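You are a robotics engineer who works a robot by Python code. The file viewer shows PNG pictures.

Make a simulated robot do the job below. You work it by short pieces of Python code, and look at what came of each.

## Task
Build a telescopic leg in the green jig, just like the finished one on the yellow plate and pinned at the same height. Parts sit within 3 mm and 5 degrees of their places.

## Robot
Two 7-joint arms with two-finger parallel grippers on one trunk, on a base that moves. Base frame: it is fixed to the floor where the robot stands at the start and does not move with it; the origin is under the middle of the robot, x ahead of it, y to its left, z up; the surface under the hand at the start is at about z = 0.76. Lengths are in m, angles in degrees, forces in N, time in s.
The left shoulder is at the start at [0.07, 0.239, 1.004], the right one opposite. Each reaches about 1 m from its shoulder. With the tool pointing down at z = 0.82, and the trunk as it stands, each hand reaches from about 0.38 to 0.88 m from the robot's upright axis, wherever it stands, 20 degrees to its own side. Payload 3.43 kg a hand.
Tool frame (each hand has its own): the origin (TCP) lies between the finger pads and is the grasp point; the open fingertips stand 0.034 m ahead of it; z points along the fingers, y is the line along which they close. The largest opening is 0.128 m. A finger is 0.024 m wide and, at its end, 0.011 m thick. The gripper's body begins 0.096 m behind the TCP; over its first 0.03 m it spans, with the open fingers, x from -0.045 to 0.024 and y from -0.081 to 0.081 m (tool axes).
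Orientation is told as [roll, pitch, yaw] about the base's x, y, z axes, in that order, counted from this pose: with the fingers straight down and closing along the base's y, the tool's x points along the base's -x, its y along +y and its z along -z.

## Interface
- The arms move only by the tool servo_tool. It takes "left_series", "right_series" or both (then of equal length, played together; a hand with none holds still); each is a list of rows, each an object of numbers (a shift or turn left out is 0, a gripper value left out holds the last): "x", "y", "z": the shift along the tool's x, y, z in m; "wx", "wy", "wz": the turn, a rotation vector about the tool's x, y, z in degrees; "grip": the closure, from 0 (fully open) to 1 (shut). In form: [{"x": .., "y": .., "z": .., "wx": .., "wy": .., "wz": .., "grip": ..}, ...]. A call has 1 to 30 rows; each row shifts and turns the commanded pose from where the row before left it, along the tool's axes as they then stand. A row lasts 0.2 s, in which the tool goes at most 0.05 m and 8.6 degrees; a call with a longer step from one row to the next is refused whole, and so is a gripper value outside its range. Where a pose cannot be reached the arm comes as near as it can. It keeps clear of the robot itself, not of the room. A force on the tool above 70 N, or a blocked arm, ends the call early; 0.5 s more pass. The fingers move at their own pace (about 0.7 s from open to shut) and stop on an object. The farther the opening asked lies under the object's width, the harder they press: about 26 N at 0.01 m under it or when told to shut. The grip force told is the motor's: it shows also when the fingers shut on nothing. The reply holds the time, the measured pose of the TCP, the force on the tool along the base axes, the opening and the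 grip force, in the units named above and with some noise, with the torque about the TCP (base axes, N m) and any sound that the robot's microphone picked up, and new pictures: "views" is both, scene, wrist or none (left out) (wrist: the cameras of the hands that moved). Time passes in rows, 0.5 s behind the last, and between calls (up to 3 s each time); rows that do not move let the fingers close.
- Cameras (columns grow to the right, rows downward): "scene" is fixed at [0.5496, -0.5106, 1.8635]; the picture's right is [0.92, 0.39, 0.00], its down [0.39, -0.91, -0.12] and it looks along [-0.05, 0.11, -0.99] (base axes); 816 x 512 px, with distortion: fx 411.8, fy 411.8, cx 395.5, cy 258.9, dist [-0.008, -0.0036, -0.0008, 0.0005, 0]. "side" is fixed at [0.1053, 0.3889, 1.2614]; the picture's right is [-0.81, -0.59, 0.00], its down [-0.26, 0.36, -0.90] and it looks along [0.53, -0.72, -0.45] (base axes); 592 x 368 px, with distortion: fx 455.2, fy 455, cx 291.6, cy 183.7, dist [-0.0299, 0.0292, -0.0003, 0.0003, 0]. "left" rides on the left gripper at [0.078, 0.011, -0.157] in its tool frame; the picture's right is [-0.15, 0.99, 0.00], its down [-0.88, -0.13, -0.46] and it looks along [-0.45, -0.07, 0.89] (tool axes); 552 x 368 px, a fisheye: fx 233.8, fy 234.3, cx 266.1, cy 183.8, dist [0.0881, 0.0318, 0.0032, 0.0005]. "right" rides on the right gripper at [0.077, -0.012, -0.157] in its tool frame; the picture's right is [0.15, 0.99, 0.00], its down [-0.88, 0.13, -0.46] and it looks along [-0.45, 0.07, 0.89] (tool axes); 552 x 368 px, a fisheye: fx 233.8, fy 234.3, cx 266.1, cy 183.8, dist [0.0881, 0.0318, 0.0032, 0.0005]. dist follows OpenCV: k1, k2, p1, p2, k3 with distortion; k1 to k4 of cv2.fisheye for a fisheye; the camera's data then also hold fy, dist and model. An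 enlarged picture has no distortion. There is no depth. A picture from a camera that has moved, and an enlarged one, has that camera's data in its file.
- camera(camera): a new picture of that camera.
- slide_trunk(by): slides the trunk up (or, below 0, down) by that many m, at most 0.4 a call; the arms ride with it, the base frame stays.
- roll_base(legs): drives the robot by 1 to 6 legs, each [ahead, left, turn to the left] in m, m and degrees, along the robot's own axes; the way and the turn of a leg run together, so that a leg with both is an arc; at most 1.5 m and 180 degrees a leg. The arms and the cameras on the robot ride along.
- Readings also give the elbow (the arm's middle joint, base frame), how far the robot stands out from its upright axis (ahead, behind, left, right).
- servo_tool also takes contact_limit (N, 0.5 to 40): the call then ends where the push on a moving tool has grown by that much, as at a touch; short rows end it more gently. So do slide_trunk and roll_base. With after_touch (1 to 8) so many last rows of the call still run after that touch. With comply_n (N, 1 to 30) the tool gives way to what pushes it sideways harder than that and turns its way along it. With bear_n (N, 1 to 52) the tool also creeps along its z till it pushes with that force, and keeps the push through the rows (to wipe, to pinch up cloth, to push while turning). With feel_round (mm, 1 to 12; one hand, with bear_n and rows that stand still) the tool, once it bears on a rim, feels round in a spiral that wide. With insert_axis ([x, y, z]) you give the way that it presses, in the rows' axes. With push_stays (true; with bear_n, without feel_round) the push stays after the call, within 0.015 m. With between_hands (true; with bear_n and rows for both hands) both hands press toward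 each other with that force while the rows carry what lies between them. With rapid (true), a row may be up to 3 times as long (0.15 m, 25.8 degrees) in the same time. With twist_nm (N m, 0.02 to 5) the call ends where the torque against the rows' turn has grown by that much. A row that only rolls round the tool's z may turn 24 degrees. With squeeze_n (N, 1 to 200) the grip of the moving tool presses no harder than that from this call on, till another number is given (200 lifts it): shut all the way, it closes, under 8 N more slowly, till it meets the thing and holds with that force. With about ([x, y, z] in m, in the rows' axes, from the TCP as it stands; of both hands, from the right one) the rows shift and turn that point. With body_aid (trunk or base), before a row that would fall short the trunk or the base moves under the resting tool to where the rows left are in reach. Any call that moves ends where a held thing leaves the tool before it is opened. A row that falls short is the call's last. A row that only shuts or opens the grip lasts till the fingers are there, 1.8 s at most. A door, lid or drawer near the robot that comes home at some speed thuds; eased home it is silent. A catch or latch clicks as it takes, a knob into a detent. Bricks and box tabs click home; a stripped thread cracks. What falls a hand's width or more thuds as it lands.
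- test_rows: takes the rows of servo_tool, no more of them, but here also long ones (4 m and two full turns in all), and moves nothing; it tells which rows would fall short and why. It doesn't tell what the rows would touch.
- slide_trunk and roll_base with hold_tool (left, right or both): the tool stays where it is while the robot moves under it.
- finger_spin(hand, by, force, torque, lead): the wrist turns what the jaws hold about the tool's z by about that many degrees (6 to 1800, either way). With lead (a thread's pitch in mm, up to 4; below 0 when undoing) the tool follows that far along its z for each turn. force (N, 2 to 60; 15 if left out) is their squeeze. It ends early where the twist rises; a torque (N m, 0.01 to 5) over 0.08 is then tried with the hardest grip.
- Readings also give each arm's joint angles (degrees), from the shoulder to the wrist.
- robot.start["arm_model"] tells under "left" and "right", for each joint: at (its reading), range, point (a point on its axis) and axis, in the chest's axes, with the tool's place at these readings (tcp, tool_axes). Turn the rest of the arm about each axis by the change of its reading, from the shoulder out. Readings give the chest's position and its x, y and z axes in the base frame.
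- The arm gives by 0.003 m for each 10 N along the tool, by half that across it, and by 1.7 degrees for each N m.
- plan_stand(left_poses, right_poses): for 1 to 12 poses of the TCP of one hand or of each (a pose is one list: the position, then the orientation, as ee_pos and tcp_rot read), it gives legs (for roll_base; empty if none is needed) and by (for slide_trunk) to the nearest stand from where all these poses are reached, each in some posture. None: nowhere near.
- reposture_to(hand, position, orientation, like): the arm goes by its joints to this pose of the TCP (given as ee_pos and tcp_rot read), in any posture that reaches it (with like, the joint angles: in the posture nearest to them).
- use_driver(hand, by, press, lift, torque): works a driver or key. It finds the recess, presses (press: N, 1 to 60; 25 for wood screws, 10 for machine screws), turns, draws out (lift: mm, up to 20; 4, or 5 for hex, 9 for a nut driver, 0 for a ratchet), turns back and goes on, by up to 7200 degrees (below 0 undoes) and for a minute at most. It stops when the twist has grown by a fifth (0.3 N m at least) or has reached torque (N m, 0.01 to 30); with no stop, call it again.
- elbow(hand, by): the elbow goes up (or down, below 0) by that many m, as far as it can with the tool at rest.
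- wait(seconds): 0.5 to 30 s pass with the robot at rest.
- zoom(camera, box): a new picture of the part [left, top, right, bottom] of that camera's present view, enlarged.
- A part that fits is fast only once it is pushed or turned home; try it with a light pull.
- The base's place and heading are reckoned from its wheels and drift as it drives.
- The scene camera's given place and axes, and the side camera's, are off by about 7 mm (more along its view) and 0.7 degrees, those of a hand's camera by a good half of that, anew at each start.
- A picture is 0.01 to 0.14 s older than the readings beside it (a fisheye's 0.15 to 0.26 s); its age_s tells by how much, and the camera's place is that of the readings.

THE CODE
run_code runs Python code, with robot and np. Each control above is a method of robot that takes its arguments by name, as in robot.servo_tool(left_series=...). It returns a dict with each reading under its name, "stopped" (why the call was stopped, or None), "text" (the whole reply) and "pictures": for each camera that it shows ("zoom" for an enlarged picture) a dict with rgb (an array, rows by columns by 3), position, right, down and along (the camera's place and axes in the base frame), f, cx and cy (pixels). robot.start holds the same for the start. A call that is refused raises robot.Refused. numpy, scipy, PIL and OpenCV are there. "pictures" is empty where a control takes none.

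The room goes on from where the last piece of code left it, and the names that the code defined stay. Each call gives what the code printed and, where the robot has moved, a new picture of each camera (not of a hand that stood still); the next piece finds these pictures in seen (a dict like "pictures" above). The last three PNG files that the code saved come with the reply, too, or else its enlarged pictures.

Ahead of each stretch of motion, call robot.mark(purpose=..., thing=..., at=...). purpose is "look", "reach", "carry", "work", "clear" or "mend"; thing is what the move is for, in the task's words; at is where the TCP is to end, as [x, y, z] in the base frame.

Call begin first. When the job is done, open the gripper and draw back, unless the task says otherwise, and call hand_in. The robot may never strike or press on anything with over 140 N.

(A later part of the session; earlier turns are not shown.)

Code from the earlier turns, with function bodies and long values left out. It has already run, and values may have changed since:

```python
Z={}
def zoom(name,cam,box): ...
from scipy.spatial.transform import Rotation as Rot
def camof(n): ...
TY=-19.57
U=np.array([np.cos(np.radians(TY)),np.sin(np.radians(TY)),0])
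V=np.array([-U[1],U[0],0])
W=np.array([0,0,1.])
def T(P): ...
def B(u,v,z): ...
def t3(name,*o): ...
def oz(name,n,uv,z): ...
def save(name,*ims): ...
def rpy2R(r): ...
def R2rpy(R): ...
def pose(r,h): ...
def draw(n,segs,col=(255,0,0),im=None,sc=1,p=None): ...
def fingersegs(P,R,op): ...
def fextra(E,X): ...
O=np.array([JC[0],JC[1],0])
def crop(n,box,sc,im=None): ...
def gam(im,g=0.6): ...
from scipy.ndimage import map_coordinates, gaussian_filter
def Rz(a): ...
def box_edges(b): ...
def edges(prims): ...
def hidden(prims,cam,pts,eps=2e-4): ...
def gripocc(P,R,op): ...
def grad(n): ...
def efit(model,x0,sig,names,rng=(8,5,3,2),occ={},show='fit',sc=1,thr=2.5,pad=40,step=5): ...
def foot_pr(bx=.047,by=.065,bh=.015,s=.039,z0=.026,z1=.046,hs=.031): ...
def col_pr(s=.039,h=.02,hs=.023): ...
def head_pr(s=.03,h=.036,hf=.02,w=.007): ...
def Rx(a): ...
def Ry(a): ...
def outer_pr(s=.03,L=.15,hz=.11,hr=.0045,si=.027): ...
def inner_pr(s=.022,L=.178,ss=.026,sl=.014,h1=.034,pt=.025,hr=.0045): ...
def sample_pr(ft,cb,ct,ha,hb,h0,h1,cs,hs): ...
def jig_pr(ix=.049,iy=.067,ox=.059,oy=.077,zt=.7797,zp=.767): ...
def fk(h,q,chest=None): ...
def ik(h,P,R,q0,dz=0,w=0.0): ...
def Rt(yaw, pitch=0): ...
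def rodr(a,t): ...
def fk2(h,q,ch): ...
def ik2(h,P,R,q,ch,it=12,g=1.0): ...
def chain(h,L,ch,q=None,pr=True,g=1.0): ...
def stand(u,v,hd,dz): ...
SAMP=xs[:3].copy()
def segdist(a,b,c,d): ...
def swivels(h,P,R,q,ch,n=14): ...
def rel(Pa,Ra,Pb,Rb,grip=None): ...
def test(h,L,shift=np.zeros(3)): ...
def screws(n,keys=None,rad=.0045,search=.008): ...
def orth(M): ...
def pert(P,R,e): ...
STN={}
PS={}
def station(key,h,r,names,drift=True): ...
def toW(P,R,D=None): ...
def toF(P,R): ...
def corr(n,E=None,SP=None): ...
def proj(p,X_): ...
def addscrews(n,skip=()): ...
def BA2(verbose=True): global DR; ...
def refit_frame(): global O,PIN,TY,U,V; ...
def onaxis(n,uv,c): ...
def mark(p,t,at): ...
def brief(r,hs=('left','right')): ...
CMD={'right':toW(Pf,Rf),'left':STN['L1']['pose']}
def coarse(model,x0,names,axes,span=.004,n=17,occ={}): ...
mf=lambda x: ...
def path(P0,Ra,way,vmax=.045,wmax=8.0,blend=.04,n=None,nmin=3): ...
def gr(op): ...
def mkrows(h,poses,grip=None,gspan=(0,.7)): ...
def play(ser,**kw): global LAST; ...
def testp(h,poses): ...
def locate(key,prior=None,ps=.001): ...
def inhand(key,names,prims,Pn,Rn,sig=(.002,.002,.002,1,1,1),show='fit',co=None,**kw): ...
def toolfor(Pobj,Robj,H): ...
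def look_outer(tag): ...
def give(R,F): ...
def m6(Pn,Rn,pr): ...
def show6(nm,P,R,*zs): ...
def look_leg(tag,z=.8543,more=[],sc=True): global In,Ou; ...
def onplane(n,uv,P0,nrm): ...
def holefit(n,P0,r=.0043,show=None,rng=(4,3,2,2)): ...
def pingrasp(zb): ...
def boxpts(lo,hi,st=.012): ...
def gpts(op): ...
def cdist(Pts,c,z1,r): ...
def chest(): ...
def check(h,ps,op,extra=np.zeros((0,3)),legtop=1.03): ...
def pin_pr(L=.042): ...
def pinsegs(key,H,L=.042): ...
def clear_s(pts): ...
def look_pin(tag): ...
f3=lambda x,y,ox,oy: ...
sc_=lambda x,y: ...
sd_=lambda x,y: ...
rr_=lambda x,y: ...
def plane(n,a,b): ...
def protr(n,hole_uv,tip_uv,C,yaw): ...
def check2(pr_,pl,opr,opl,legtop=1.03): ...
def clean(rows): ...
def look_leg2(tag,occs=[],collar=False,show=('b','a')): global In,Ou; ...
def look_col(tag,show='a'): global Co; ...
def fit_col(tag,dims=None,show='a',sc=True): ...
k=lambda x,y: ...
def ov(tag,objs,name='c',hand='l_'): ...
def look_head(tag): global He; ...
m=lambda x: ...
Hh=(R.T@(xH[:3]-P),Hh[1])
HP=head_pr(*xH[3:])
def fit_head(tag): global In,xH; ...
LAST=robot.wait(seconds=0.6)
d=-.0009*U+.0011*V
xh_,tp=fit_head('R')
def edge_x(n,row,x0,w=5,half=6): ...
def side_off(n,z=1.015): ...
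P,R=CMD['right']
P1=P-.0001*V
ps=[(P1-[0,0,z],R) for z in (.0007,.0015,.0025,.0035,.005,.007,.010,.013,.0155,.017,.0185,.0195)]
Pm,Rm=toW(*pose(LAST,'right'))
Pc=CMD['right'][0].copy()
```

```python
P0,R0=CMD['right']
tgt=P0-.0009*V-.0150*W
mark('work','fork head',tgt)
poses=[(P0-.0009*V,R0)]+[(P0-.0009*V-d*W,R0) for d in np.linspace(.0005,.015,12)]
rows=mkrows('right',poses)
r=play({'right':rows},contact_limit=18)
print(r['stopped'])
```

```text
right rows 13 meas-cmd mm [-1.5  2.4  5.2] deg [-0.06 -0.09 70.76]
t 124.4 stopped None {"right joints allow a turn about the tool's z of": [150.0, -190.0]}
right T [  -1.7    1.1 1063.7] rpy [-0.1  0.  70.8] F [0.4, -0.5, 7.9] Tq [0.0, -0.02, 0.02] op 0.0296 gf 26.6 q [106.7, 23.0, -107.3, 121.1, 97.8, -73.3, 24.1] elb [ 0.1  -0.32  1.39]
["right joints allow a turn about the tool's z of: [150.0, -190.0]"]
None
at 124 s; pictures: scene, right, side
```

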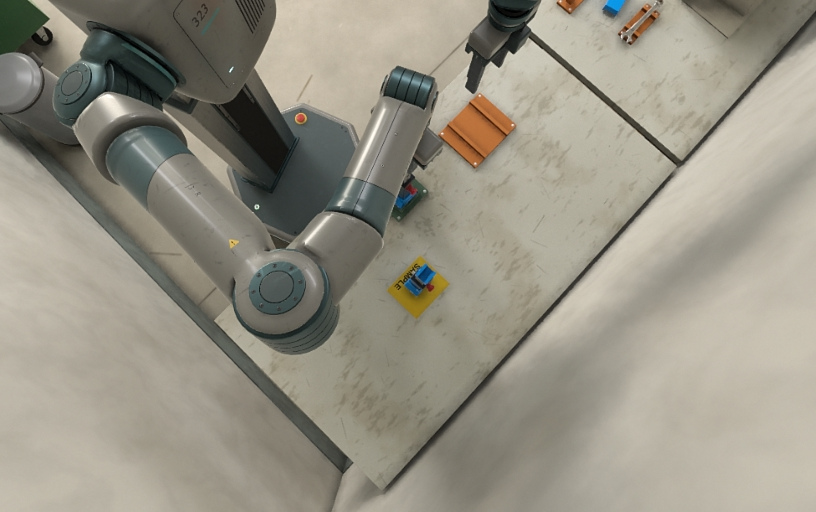

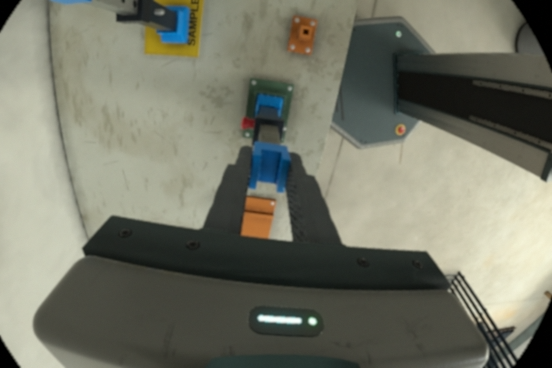

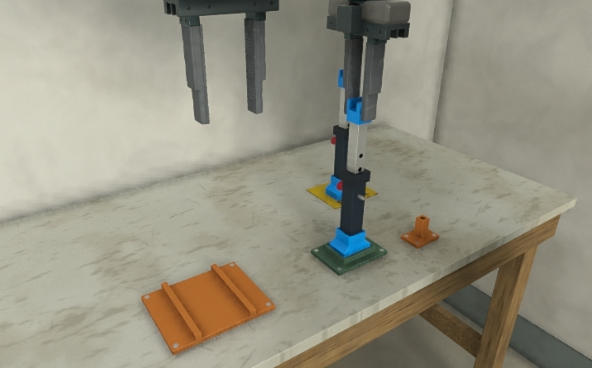

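```python
R0=np.diag([-1.,1,-1])
Pa,Ra=CMD['right']
print(np.round(np.degrees(Rot.from_matrix(toW(*pose(LAST,'right'))[1]@Ra.T).as_rotvec()),2))
mark('work','fork head',Pa-.005*W)
rows=mkrows('right',[(Pa-d*W,Ra) for d in np.linspace(.001,.005,5)])
r=play({'right':rows},contact_limit=18)
print(r['stopped'])
```

```text
[ 0.08 -0.02  0.01]
right rows 5 meas-cmd mm [-2.5  1.7  8.9] deg [-0.02  0.01 -0.09]
t 125.7 stopped None {"right joints allow a turn about the tool's z of": [150.0, -190.0], 'heard': 'snap'}
right T [  -2.6    0.4 1062.4] rpy [-0.1  0.1 70.7] F [-0.7, -0.4, 19.4] Tq [-0.08, 0.08, 0.04] op 0.0296 gf 26.0 q [106.5, 22.9, -107.3, 120.9, 97.6, -73.3, 23.9] elb [ 0.1  -0.31  1.39]
["right joints allow a turn about the tool's z of: [150.0, -190.0]", 'heard: snap']
None
at 126 s; pictures: scene, side
```

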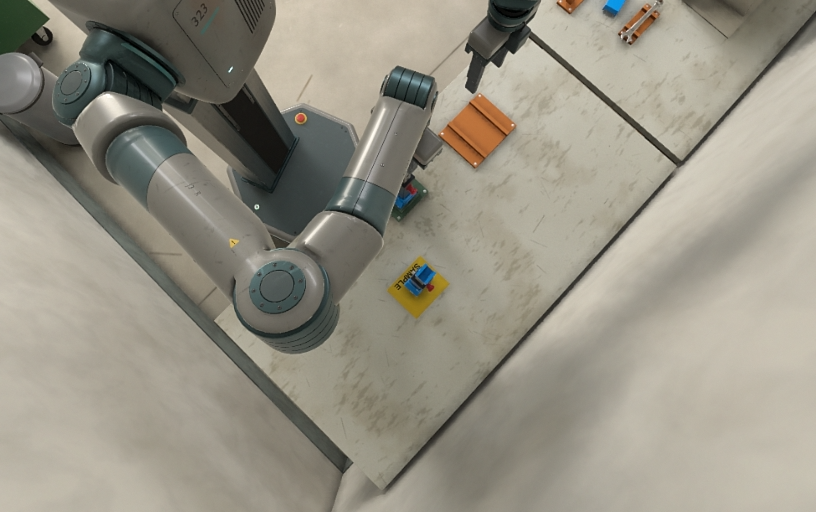

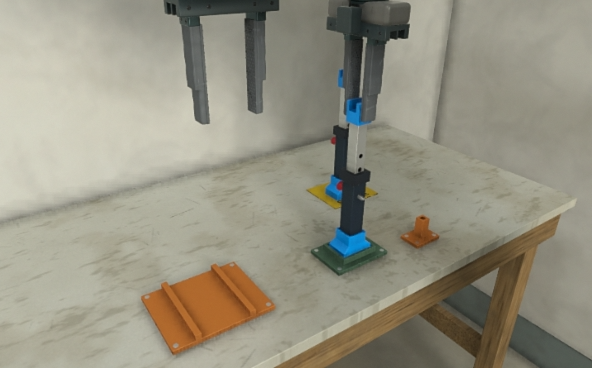

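```python
zoom('side_V0','side',[312,80,408,140]);zoom('side_V0c','side',[304,150,400,210]);zoom('side_V0f','side',[300,215,396,275])
Pa,Ra=CMD['right']
mark('work','fork head',Pa+.0105*W)
rows=mkrows('right',[(Pa+d*W,Ra) for d in (.003,.006,.008,.0095,.0105)])+[{'x':0.}]*3
r=play({'right':rows})
print(r['stopped'])
zoom('side_V1','side',[312,80,408,140]);zoom('side_V1c','side',[304,150,400,210]);zoom('side_V1f','side',[300,215,396,275])
g=lambda n:Z[n]['rgb'][:368,100:450]
from PIL import Image
Image.fromarray(np.vstack([np.hstack([g('side_V0'),g('side_V0c'),g('side_V0f')]),np.hstack([g('side_V1'),g('side_V1c'),g('side_V1f')])])).save('V1cmp.png')
```

```text
side_V0 6.15 times; it has an f, cx and cy of its own (373, 592, 3)
side_V0c 6.15 times; it has an f, cx and cy of its own (373, 592, 3)
side_V0f 6.15 times; it has an f, cx and cy of its own (373, 592, 3)
right rows 8 meas-cmd mm [-0.4  1.5 -1. ] deg [-0.12  0.11  0.11]
t 127.4 stopped None {'left_mean force': [0.29, 0.0, -0.1], 'right_mean force': [0.25, 0.11, -4.18], "right joints allow a turn about the tool's z of": [150.0, -190.0]}
right T [  -0.5    0.2 1063. ] rpy [ 0.   0.2 70.9] F [0.7, -0.1, -4.7] Tq [0.04, -0.02, 0.02] op 0.0296 gf 26.4 q [106.7, 23.2, -107.0, 121.1, 98.1, -73.6, 23.9] elb [ 0.09 -0.31  1.39]
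['left_mean force: [0.29, 0.0, -0.1]', 'right_mean force: [0.25, 0.11, -4.18]', "right joints allow a turn about the tool's z of: [150.0, -190.0]"]
None
side_V1 6.15 times; it has an f, cx and cy of its own (373, 592, 3)
side_V1c 6.15 times; it has an f, cx and cy of its own (373, 592, 3)
side_V1f 6.15 times; it has an f, cx and cy of its own (373, 592, 3)
at 127 s; pictures: scene, side, V1cmp.png
```

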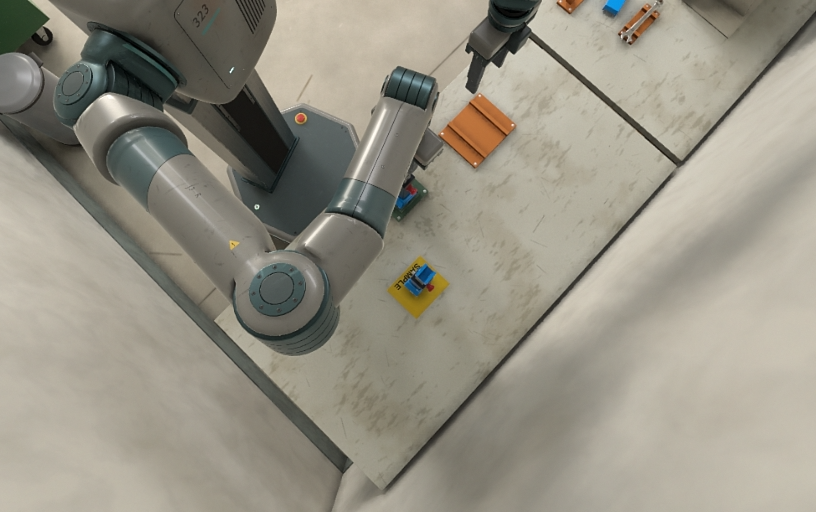

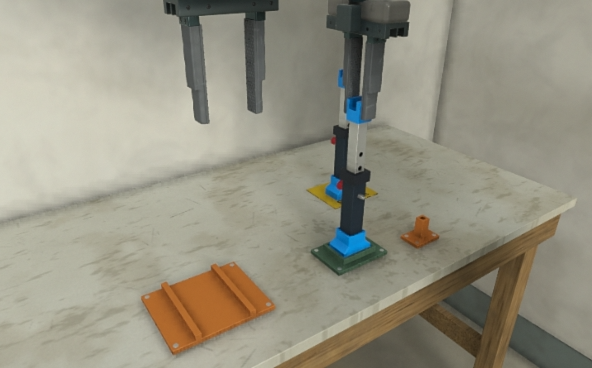

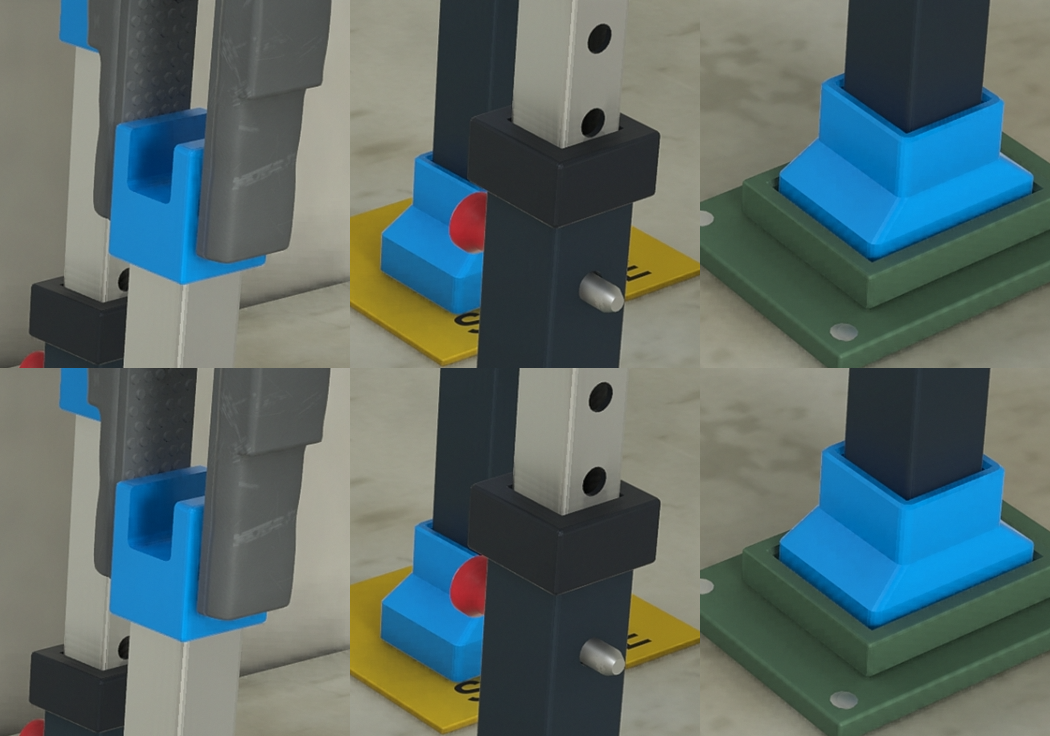

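```python
Pa,Ra=CMD['right']
Pd=Pa-.0025*W
for end in [B(0,-.12,1.15),B(0.0,-.14,1.14),B(0.02,-.12,1.17)]:
    ps=path(Pd,Ra,[(Pd+.07*W,Ra,.025),(end,Ra)],vmax=.035)
    print(len(ps),[np.round(T(p)*1000).tolist() for p,_ in ps])
    t=robot.test_rows(right_series=mkrows('right',ps));print(t['text'][:500])
```

```text
7 [[-0.0, -1.0, 1077.0], [-0.0, -1.0, 1109.0], [-0.0, -15.0, 1132.0], [-0.0, -48.0, 1139.0], [-0.0, -83.0, 1144.0], [-0.0, -108.0, 1148.0], [0.0, -120.0, 1150.0]]
every row is in reach
8 [[-0.0, -1.0, 1076.0], [-0.0, -1.0, 1106.0], [-0.0, -11.0, 1129.0], [-0.0, -40.0, 1134.0], [-0.0, -73.0, 1136.0], [-0.0, -105.0, 1138.0], [-0.0, -128.0, 1139.0], [0.0, -140.0, 1140.0]]
every row is in reach
8 [[-0.0, -1.0, 1075.0], [-0.0, -1.0, 1103.0], [1.0, -8.0, 1129.0], [5.0, -32.0, 1141.0], [10.0, -61.0, 1151.0], [15.0, -89.0, 1160.0], [18.0, -110.0, 1167.0], [20.0, -120.0, 1170.0]]
every row is in reach
at 127 s; pictures: scene, side
```

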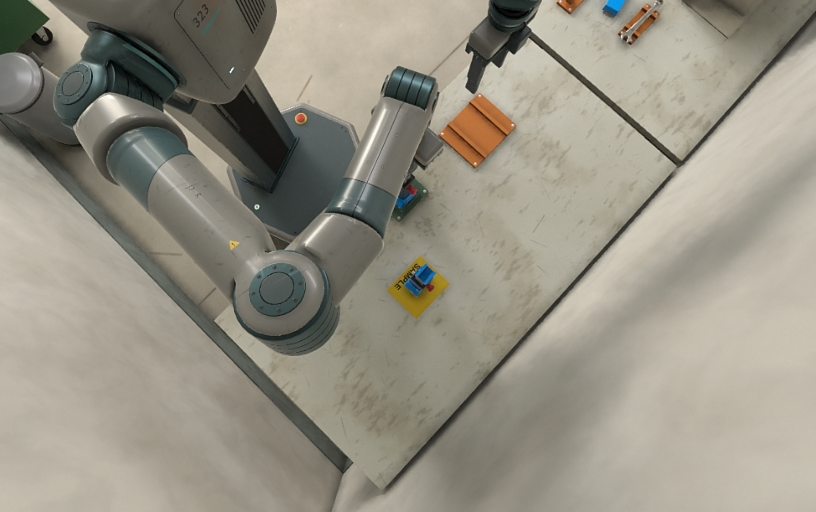

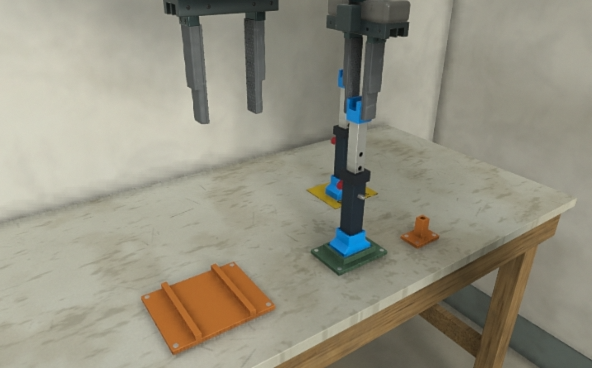

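```python
Pa,Ra=CMD['right']
Pd=Pa-.0028*W
end=B(0,-.12,1.16)
ps=path(Pd,Ra,[(Pd+.075*W,Ra,.025),(end,Ra)],vmax=.03)
check('right',ps,.06,legtop=1.055)
mark('clear','fork head',end)
rows=mkrows('right',[(Pd,Ra),(Pd,Ra),(Pd,Ra)]+ps)
rows[1]={'x':0.}
rows[2]={'grip':gr(.062)}
print(rows[:4])
r=play({'right':rows})
print(r['stopped'])
```

```text
[-0.    -0.001  1.073] sample 164 leg 7 other 76 forearm 280 [ 108.   24. -106.  121.   99.  -74.   23.] 0.0 [ 0.1  -0.31  1.4 ]
[-0.    -0.001  1.097] sample 166 leg 8 other 76 forearm 300 [ 109.   24. -105.  121.  102.  -76.   22.] 0.0 [ 0.1  -0.32  1.41]
[-0.    -0.003  1.122] sample 171 leg 22 other 78 forearm 321 [ 112.   24. -103.  120.  105.  -77.   21.] 0.0 [ 0.09 -0.32  1.42]
[-0.    -0.016  1.138] sample 168 leg 35 other 91 forearm 333 [ 113.   26. -102.  121.  107.  -78.   20.] 0.0 [ 0.09 -0.34  1.43]
[-0.    -0.041  1.144] sample 157 leg 46 other 115 forearm 337 [ 114.   30. -102.  124.  108.  -79.   20.] 0.0 [ 0.08 -0.36  1.43]
[-0.    -0.066  1.149] sample 148 leg 63 other 141 forearm 340 [ 115.   34. -102.  127.  108.  -80.   19.] 0.0 [ 0.08 -0.39  1.44]
[-0.    -0.092  1.154] sample 143 leg 85 other 167 forearm 344 [ 116.   37. -102.  129.  109.  -81.   17.] 0.0 [ 0.07 -0.42  1.43]
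[-0.    -0.111  1.158] sample 142 leg 101 other 186 forearm 347 [ 117.   40. -102.  131.  109.  -82.   16.] 0.0 [ 0.07 -0.44  1.43]
[ 0.   -0.12  1.16] sample 143 leg 109 other 195 forearm 348 [ 117.   42. -102.  131.  109.  -82.   16.] 0.0 [ 0.06 -0.45  1.43]
[{'x': -3.8297076267406755e-06, 'y': 5.33128579724261e-06, 'z': 0.0027999923054770628, 'wx': 0.0, 'wy': 0.0, 'wz': 0.0}, {'x': 0.0}, {'grip': 0.515625}, {'x': 1.639458150786885e-05, 'y': -2.282268205915867e-05, 'z': -0.011986476918766026, 'wx': 0.0, 'wy': 0.0, 'wz': 0.0}]
right rows 12 meas-cmd mm [-2.3  2.   0.6] deg [-0.12  0.21  0.11]
t 131.0 stopped None {"right joints allow a turn about the tool's z of": [180.0, -190.0]}
right T [  -2.3 -118.  1160.6] rpy [ 0.1  0.2 70.9] F [0.0, 0.7, 0.7] Tq [0.02, 0.0, 0.02] op 0.0618 gf 0.1 q [117.5, 40.9, -102.5, 131.4, 109.4, -81.3, 16.1] elb [ 0.06 -0.45  1.44]
["right joints allow a turn about the tool's z of: [180.0, -190.0]"]
None
at 131 s; pictures: scene, right, side
```

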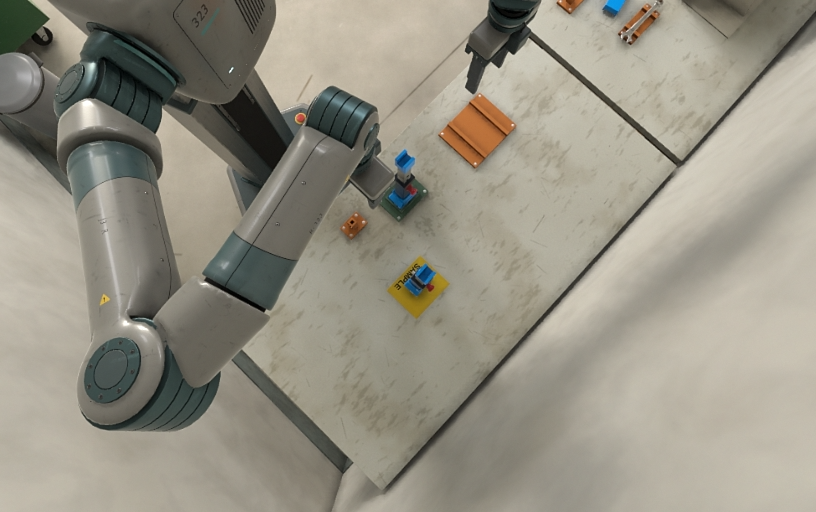

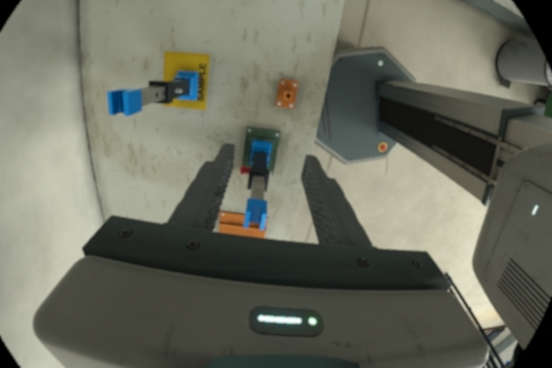

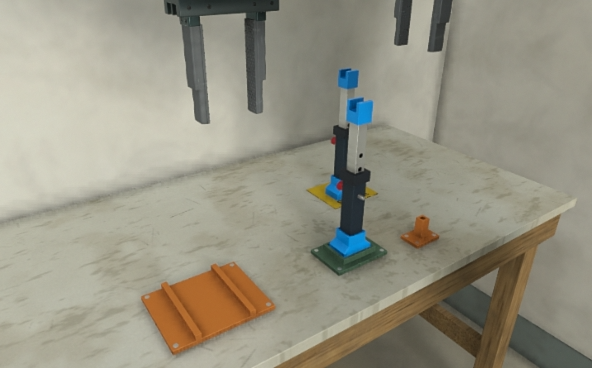

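```python
zoom('side_W','side',[290,55,420,280]);zoom('side_Wh','side',[305,60,415,130]);zoom('side_Wc','side',[304,150,400,210]);zoom('side_Wf','side',[300,215,396,275])
zoom('r_W','right',[200,115,320,235]);zoom('r_Ws','right',[100,30,220,150]);zoom('r_W2','right',[150,40,350,240])
zoom('sc_W','scene',[337,140,473,225]);zoom('sc_Ws','scene',[350,240,486,325])
zoom('l_W','left',[40,80,220,230])
save('W_side',Z['side_W']['rgb'],Z['side_Wh']['rgb'])
save('W_right',gam(Z['r_W']['rgb'],.75),gam(Z['r_Ws']['rgb'],.75))
save('W_left',gam(Z['l_W']['rgb'],.8),Z['sc_W']['rgb'][:,200:620],Z['sc_Ws']['rgb'][:,200:620])
print(SAMP,T(SAMP) if len(SAMP)==3 else '',HP)
```

```text
side_W 1.65 times; it has an f, cx and cy of its own (373, 592, 3)
side_Wh 5.30 times; it has an f, cx and cy of its own (373, 592, 3)
side_Wc 6.15 times; it has an f, cx and cy of its own (373, 592, 3)
side_Wf 6.15 times; it has an f, cx and cy of its own (373, 592, 3)
r_W 4.43 times; it has an f, cx and cy of its own (552, 552, 3)
r_Ws 3.37 times; it has an f, cx and cy of its own (552, 552, 3)
r_W2 2.39 times; it has an f, cx and cy of its own (552, 552, 3)
sc_W 6.00 times; it has an f, cx and cy of its own (510, 816, 3)
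sc_Ws 6.00 times; it has an f, cx and cy of its own (510, 816, 3)
l_W 2.16 times; it has an f, cx and cy of its own (552, 552, 3)
[ 0.5716 -0.4386  0.7629] [ 0.1911 -0.1412  0.7629] [('box', 0, 0, np.float64(0.02951767655778526), np.float64(0.02951767655778526), 0, np.float64(0.019222719888122766)), ('box', np.float64(0.011398499912379869), 0, np.float64(0.006720676733025522), np.float64(0.02951767655778526), np.float64(0.019222719888122766), np.float64(0.034508162014046856)), ('box', np.float64(-0.011398499912379869), 0, np.float64(0.006720676733025522), np.float64(0.02951767655778526), np.float64(0.019222719888122766), np.float64(0.034508162014046856))]
at 131 s; pictures: W_side.png, W_right.png, W_left.png
```

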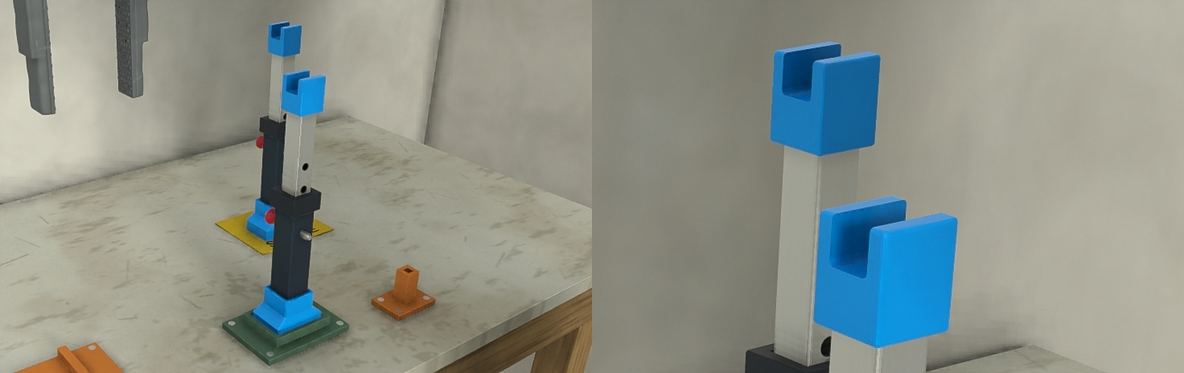

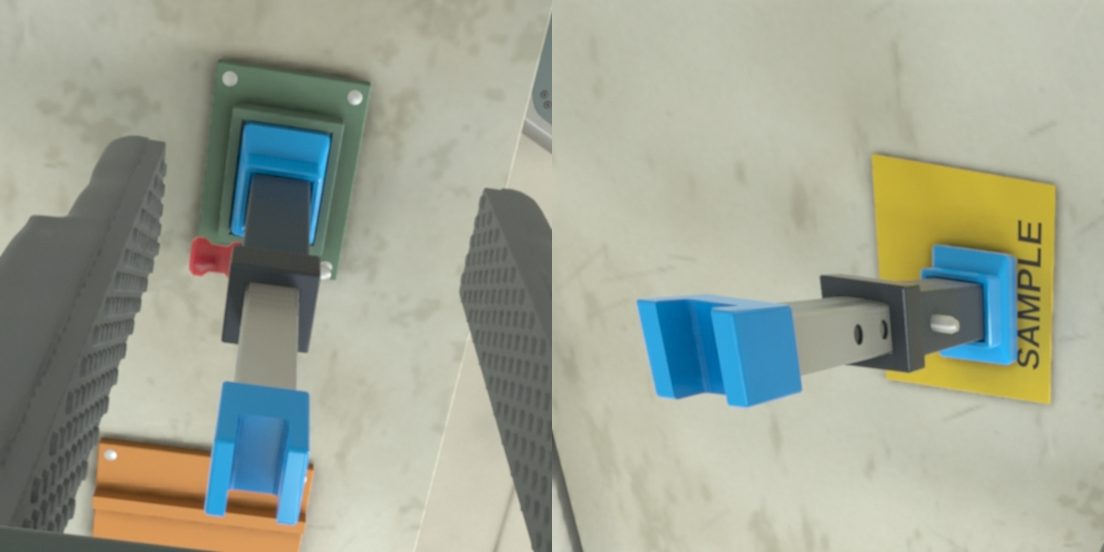

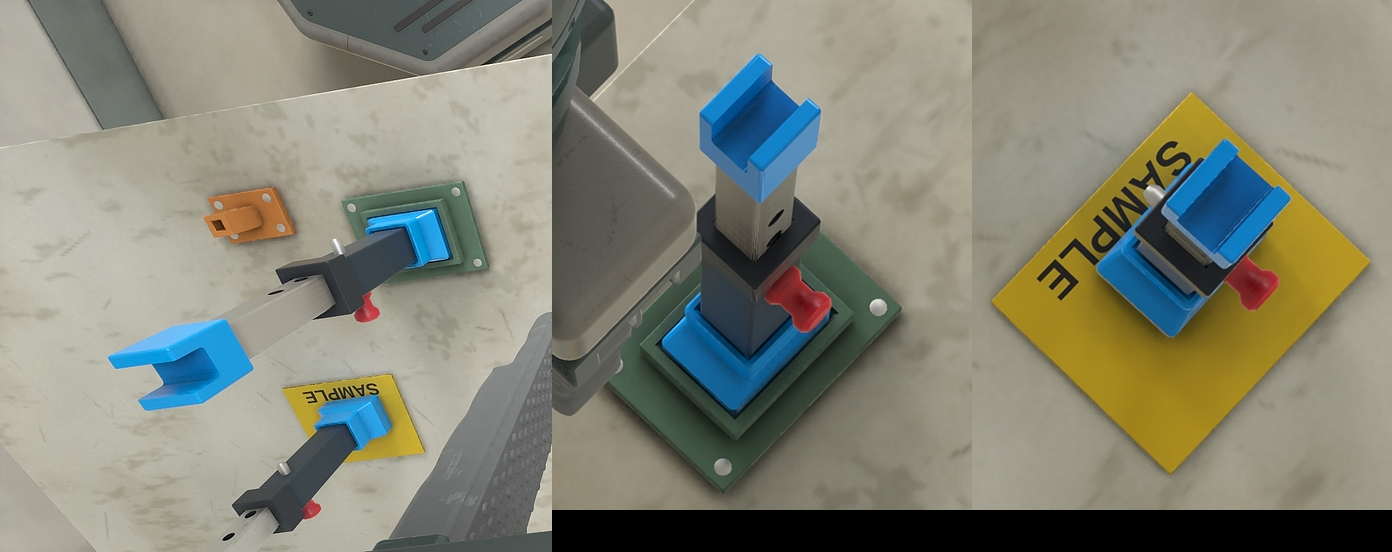

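```python
def zat(n,uv,P):  # height where the pixel's ray passes the upright line through P
    p=corr(n);d=P-p['position'];d[2]=0;d/=np.linalg.norm(d);q=onplane(n,uv,P,d);return round(q[2]*1000,1),round(np.linalg.norm((q-P)[:2])*1000,1)
cb=B(0,-.0005,1)-.0147*U+.0147*V;cs=np.r_[SAMP[:2],1]-.0147*U+.0147*V
print('built head top/bottom',zat('side_Wh',(290,231),cb),zat('side_Wh',(285,346),cb))
print('sample head top/bottom',zat('side_Wh',(232,65),cs),zat('side_Wh',(227,155),cs))
print('sample collar top',zat('side_Wh',(154,351),np.r_[SAMP[:2],1]+.0187*U+.0187*V))
zoom('l_Wp','left',[118,125,178,185]);zoom('l_Wq','left',[100,185,160,245])
save('W_pin',gam(Z['l_Wp']['rgb'],.7),gam(Z['l_Wq']['rgb'],.7))
save('W_cf',gam(Z['side_Wc']['rgb'],.75),gam(Z['side_Wf']['rgb'],.75))
```

```text
built head top/bottom (np.float64(1055.9), np.float64(0.4)) (np.float64(1020.7), np.float64(0.6))
sample head top/bottom (np.float64(1049.6), np.float64(0.0)) (np.float64(1014.9), np.float64(0.1))
sample collar top (np.float64(926.1), np.float64(0.1))
l_Wp 7.36 times; it has an f, cx and cy of its own (552, 552, 3)
l_Wq 6.90 times; it has an f, cx and cy of its own (552, 552, 3)
at 131 s; pictures: W_pin.png, W_cf.png
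```

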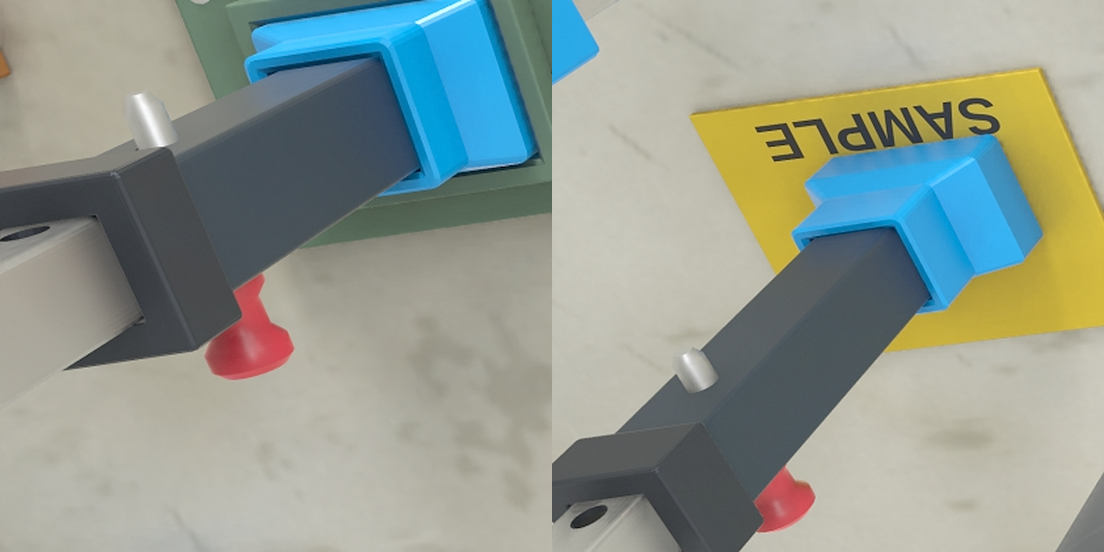

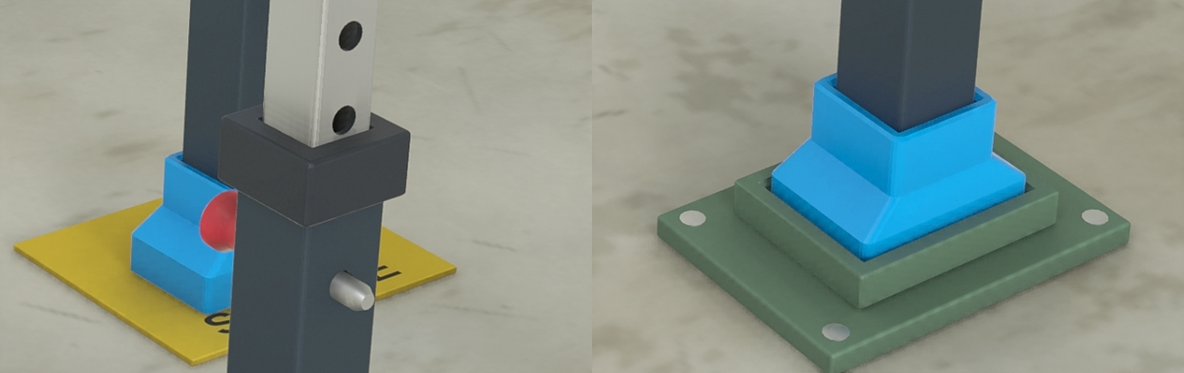

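```python
s=np.r_[SAMP[:2],1];b=B(0,-.0005,1)
print('built collar top',zat('side_Wc',(222,113),b+.0187*U+.0187*V))
print('built foot top',zat('side_Wf',(223,84),b+.018*U+.018*V),'sample foot top',zat('side_Wc',(164,155),s+.018*U+.018*V))
print('pin built',protr('side_Wc',(341,285),(368,301),b,TY))
```

```text
built collar top (np.float64(934.0), np.float64(0.9))
built foot top (np.float64(812.2), np.float64(0.9)) sample foot top (np.float64(807.2), np.float64(2.3))
pin built (np.float64(11.169729869047906), np.float64(-0.04029842499098102))
at 131 s; pictures: none, as the robot has not moved
```

```python
PS['l_Wp']='LK';PS['l_Wq']='LK'
print('built  collar top/bot',zat('l_Wp',(117,174),b-.0187*U+.0187*V),zat('l_Wp',(166,148),b-.0187*U+.0187*V),'pin',zat('l_Wp',(157,135),b-.0147*U),'foot',zat('l_Wp',(381,39),b-.0175*U+.0175*V))
print('sample collar top/bot',zat('l_Wq',(103,470),s-.0187*U+.0187*V),zat('l_Wq',(148,423),s-.0187*U+.0187*V),'pin',zat('l_Wq',(151,379),s-.0147*U),'foot',zat('l_Wq',(343,217),s-.0175*U+.0175*V))
print('built side near corner',zat('side_Wc',(309,164),b-.0187*U+.0187*V),zat('side_Wc',(306,226),b-.0187*U+.0187*V),'pin',zat('side_Wc',(341,285),b-.0147*U),'hole',zat('side_Wc',(344,120),b-.0108*U))
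print('sample hole',zat('side_Wh',(236,346),s-.0108*U))
```

```text
built  collar top/bot (np.float64(933.3), np.float64(0.3)) (np.float64(915.7), np.float64(0.0)) pin (np.float64(887.4), np.float64(2.1)) foot (np.float64(812.3), np.float64(1.9))
sample collar top/bot (np.float64(927.6), np.float64(0.9)) (np.float64(909.0), np.float64(0.9)) pin (np.float64(882.6), np.float64(1.5)) foot (np.float64(806.1), np.float64(2.1))
built side near corner (np.float64(933.3), np.float64(0.4)) (np.float64(914.6), np.float64(0.8)) pin (np.float64(889.0), np.float64(0.6)) hole (np.float64(938.4), np.float64(0.6))
sample hole (np.float64(933.2), np.float64(0.3))
at 131 s; pictures: none, as the robot has not moved
```

Request:
hand_in()

```text
Handed in.
```

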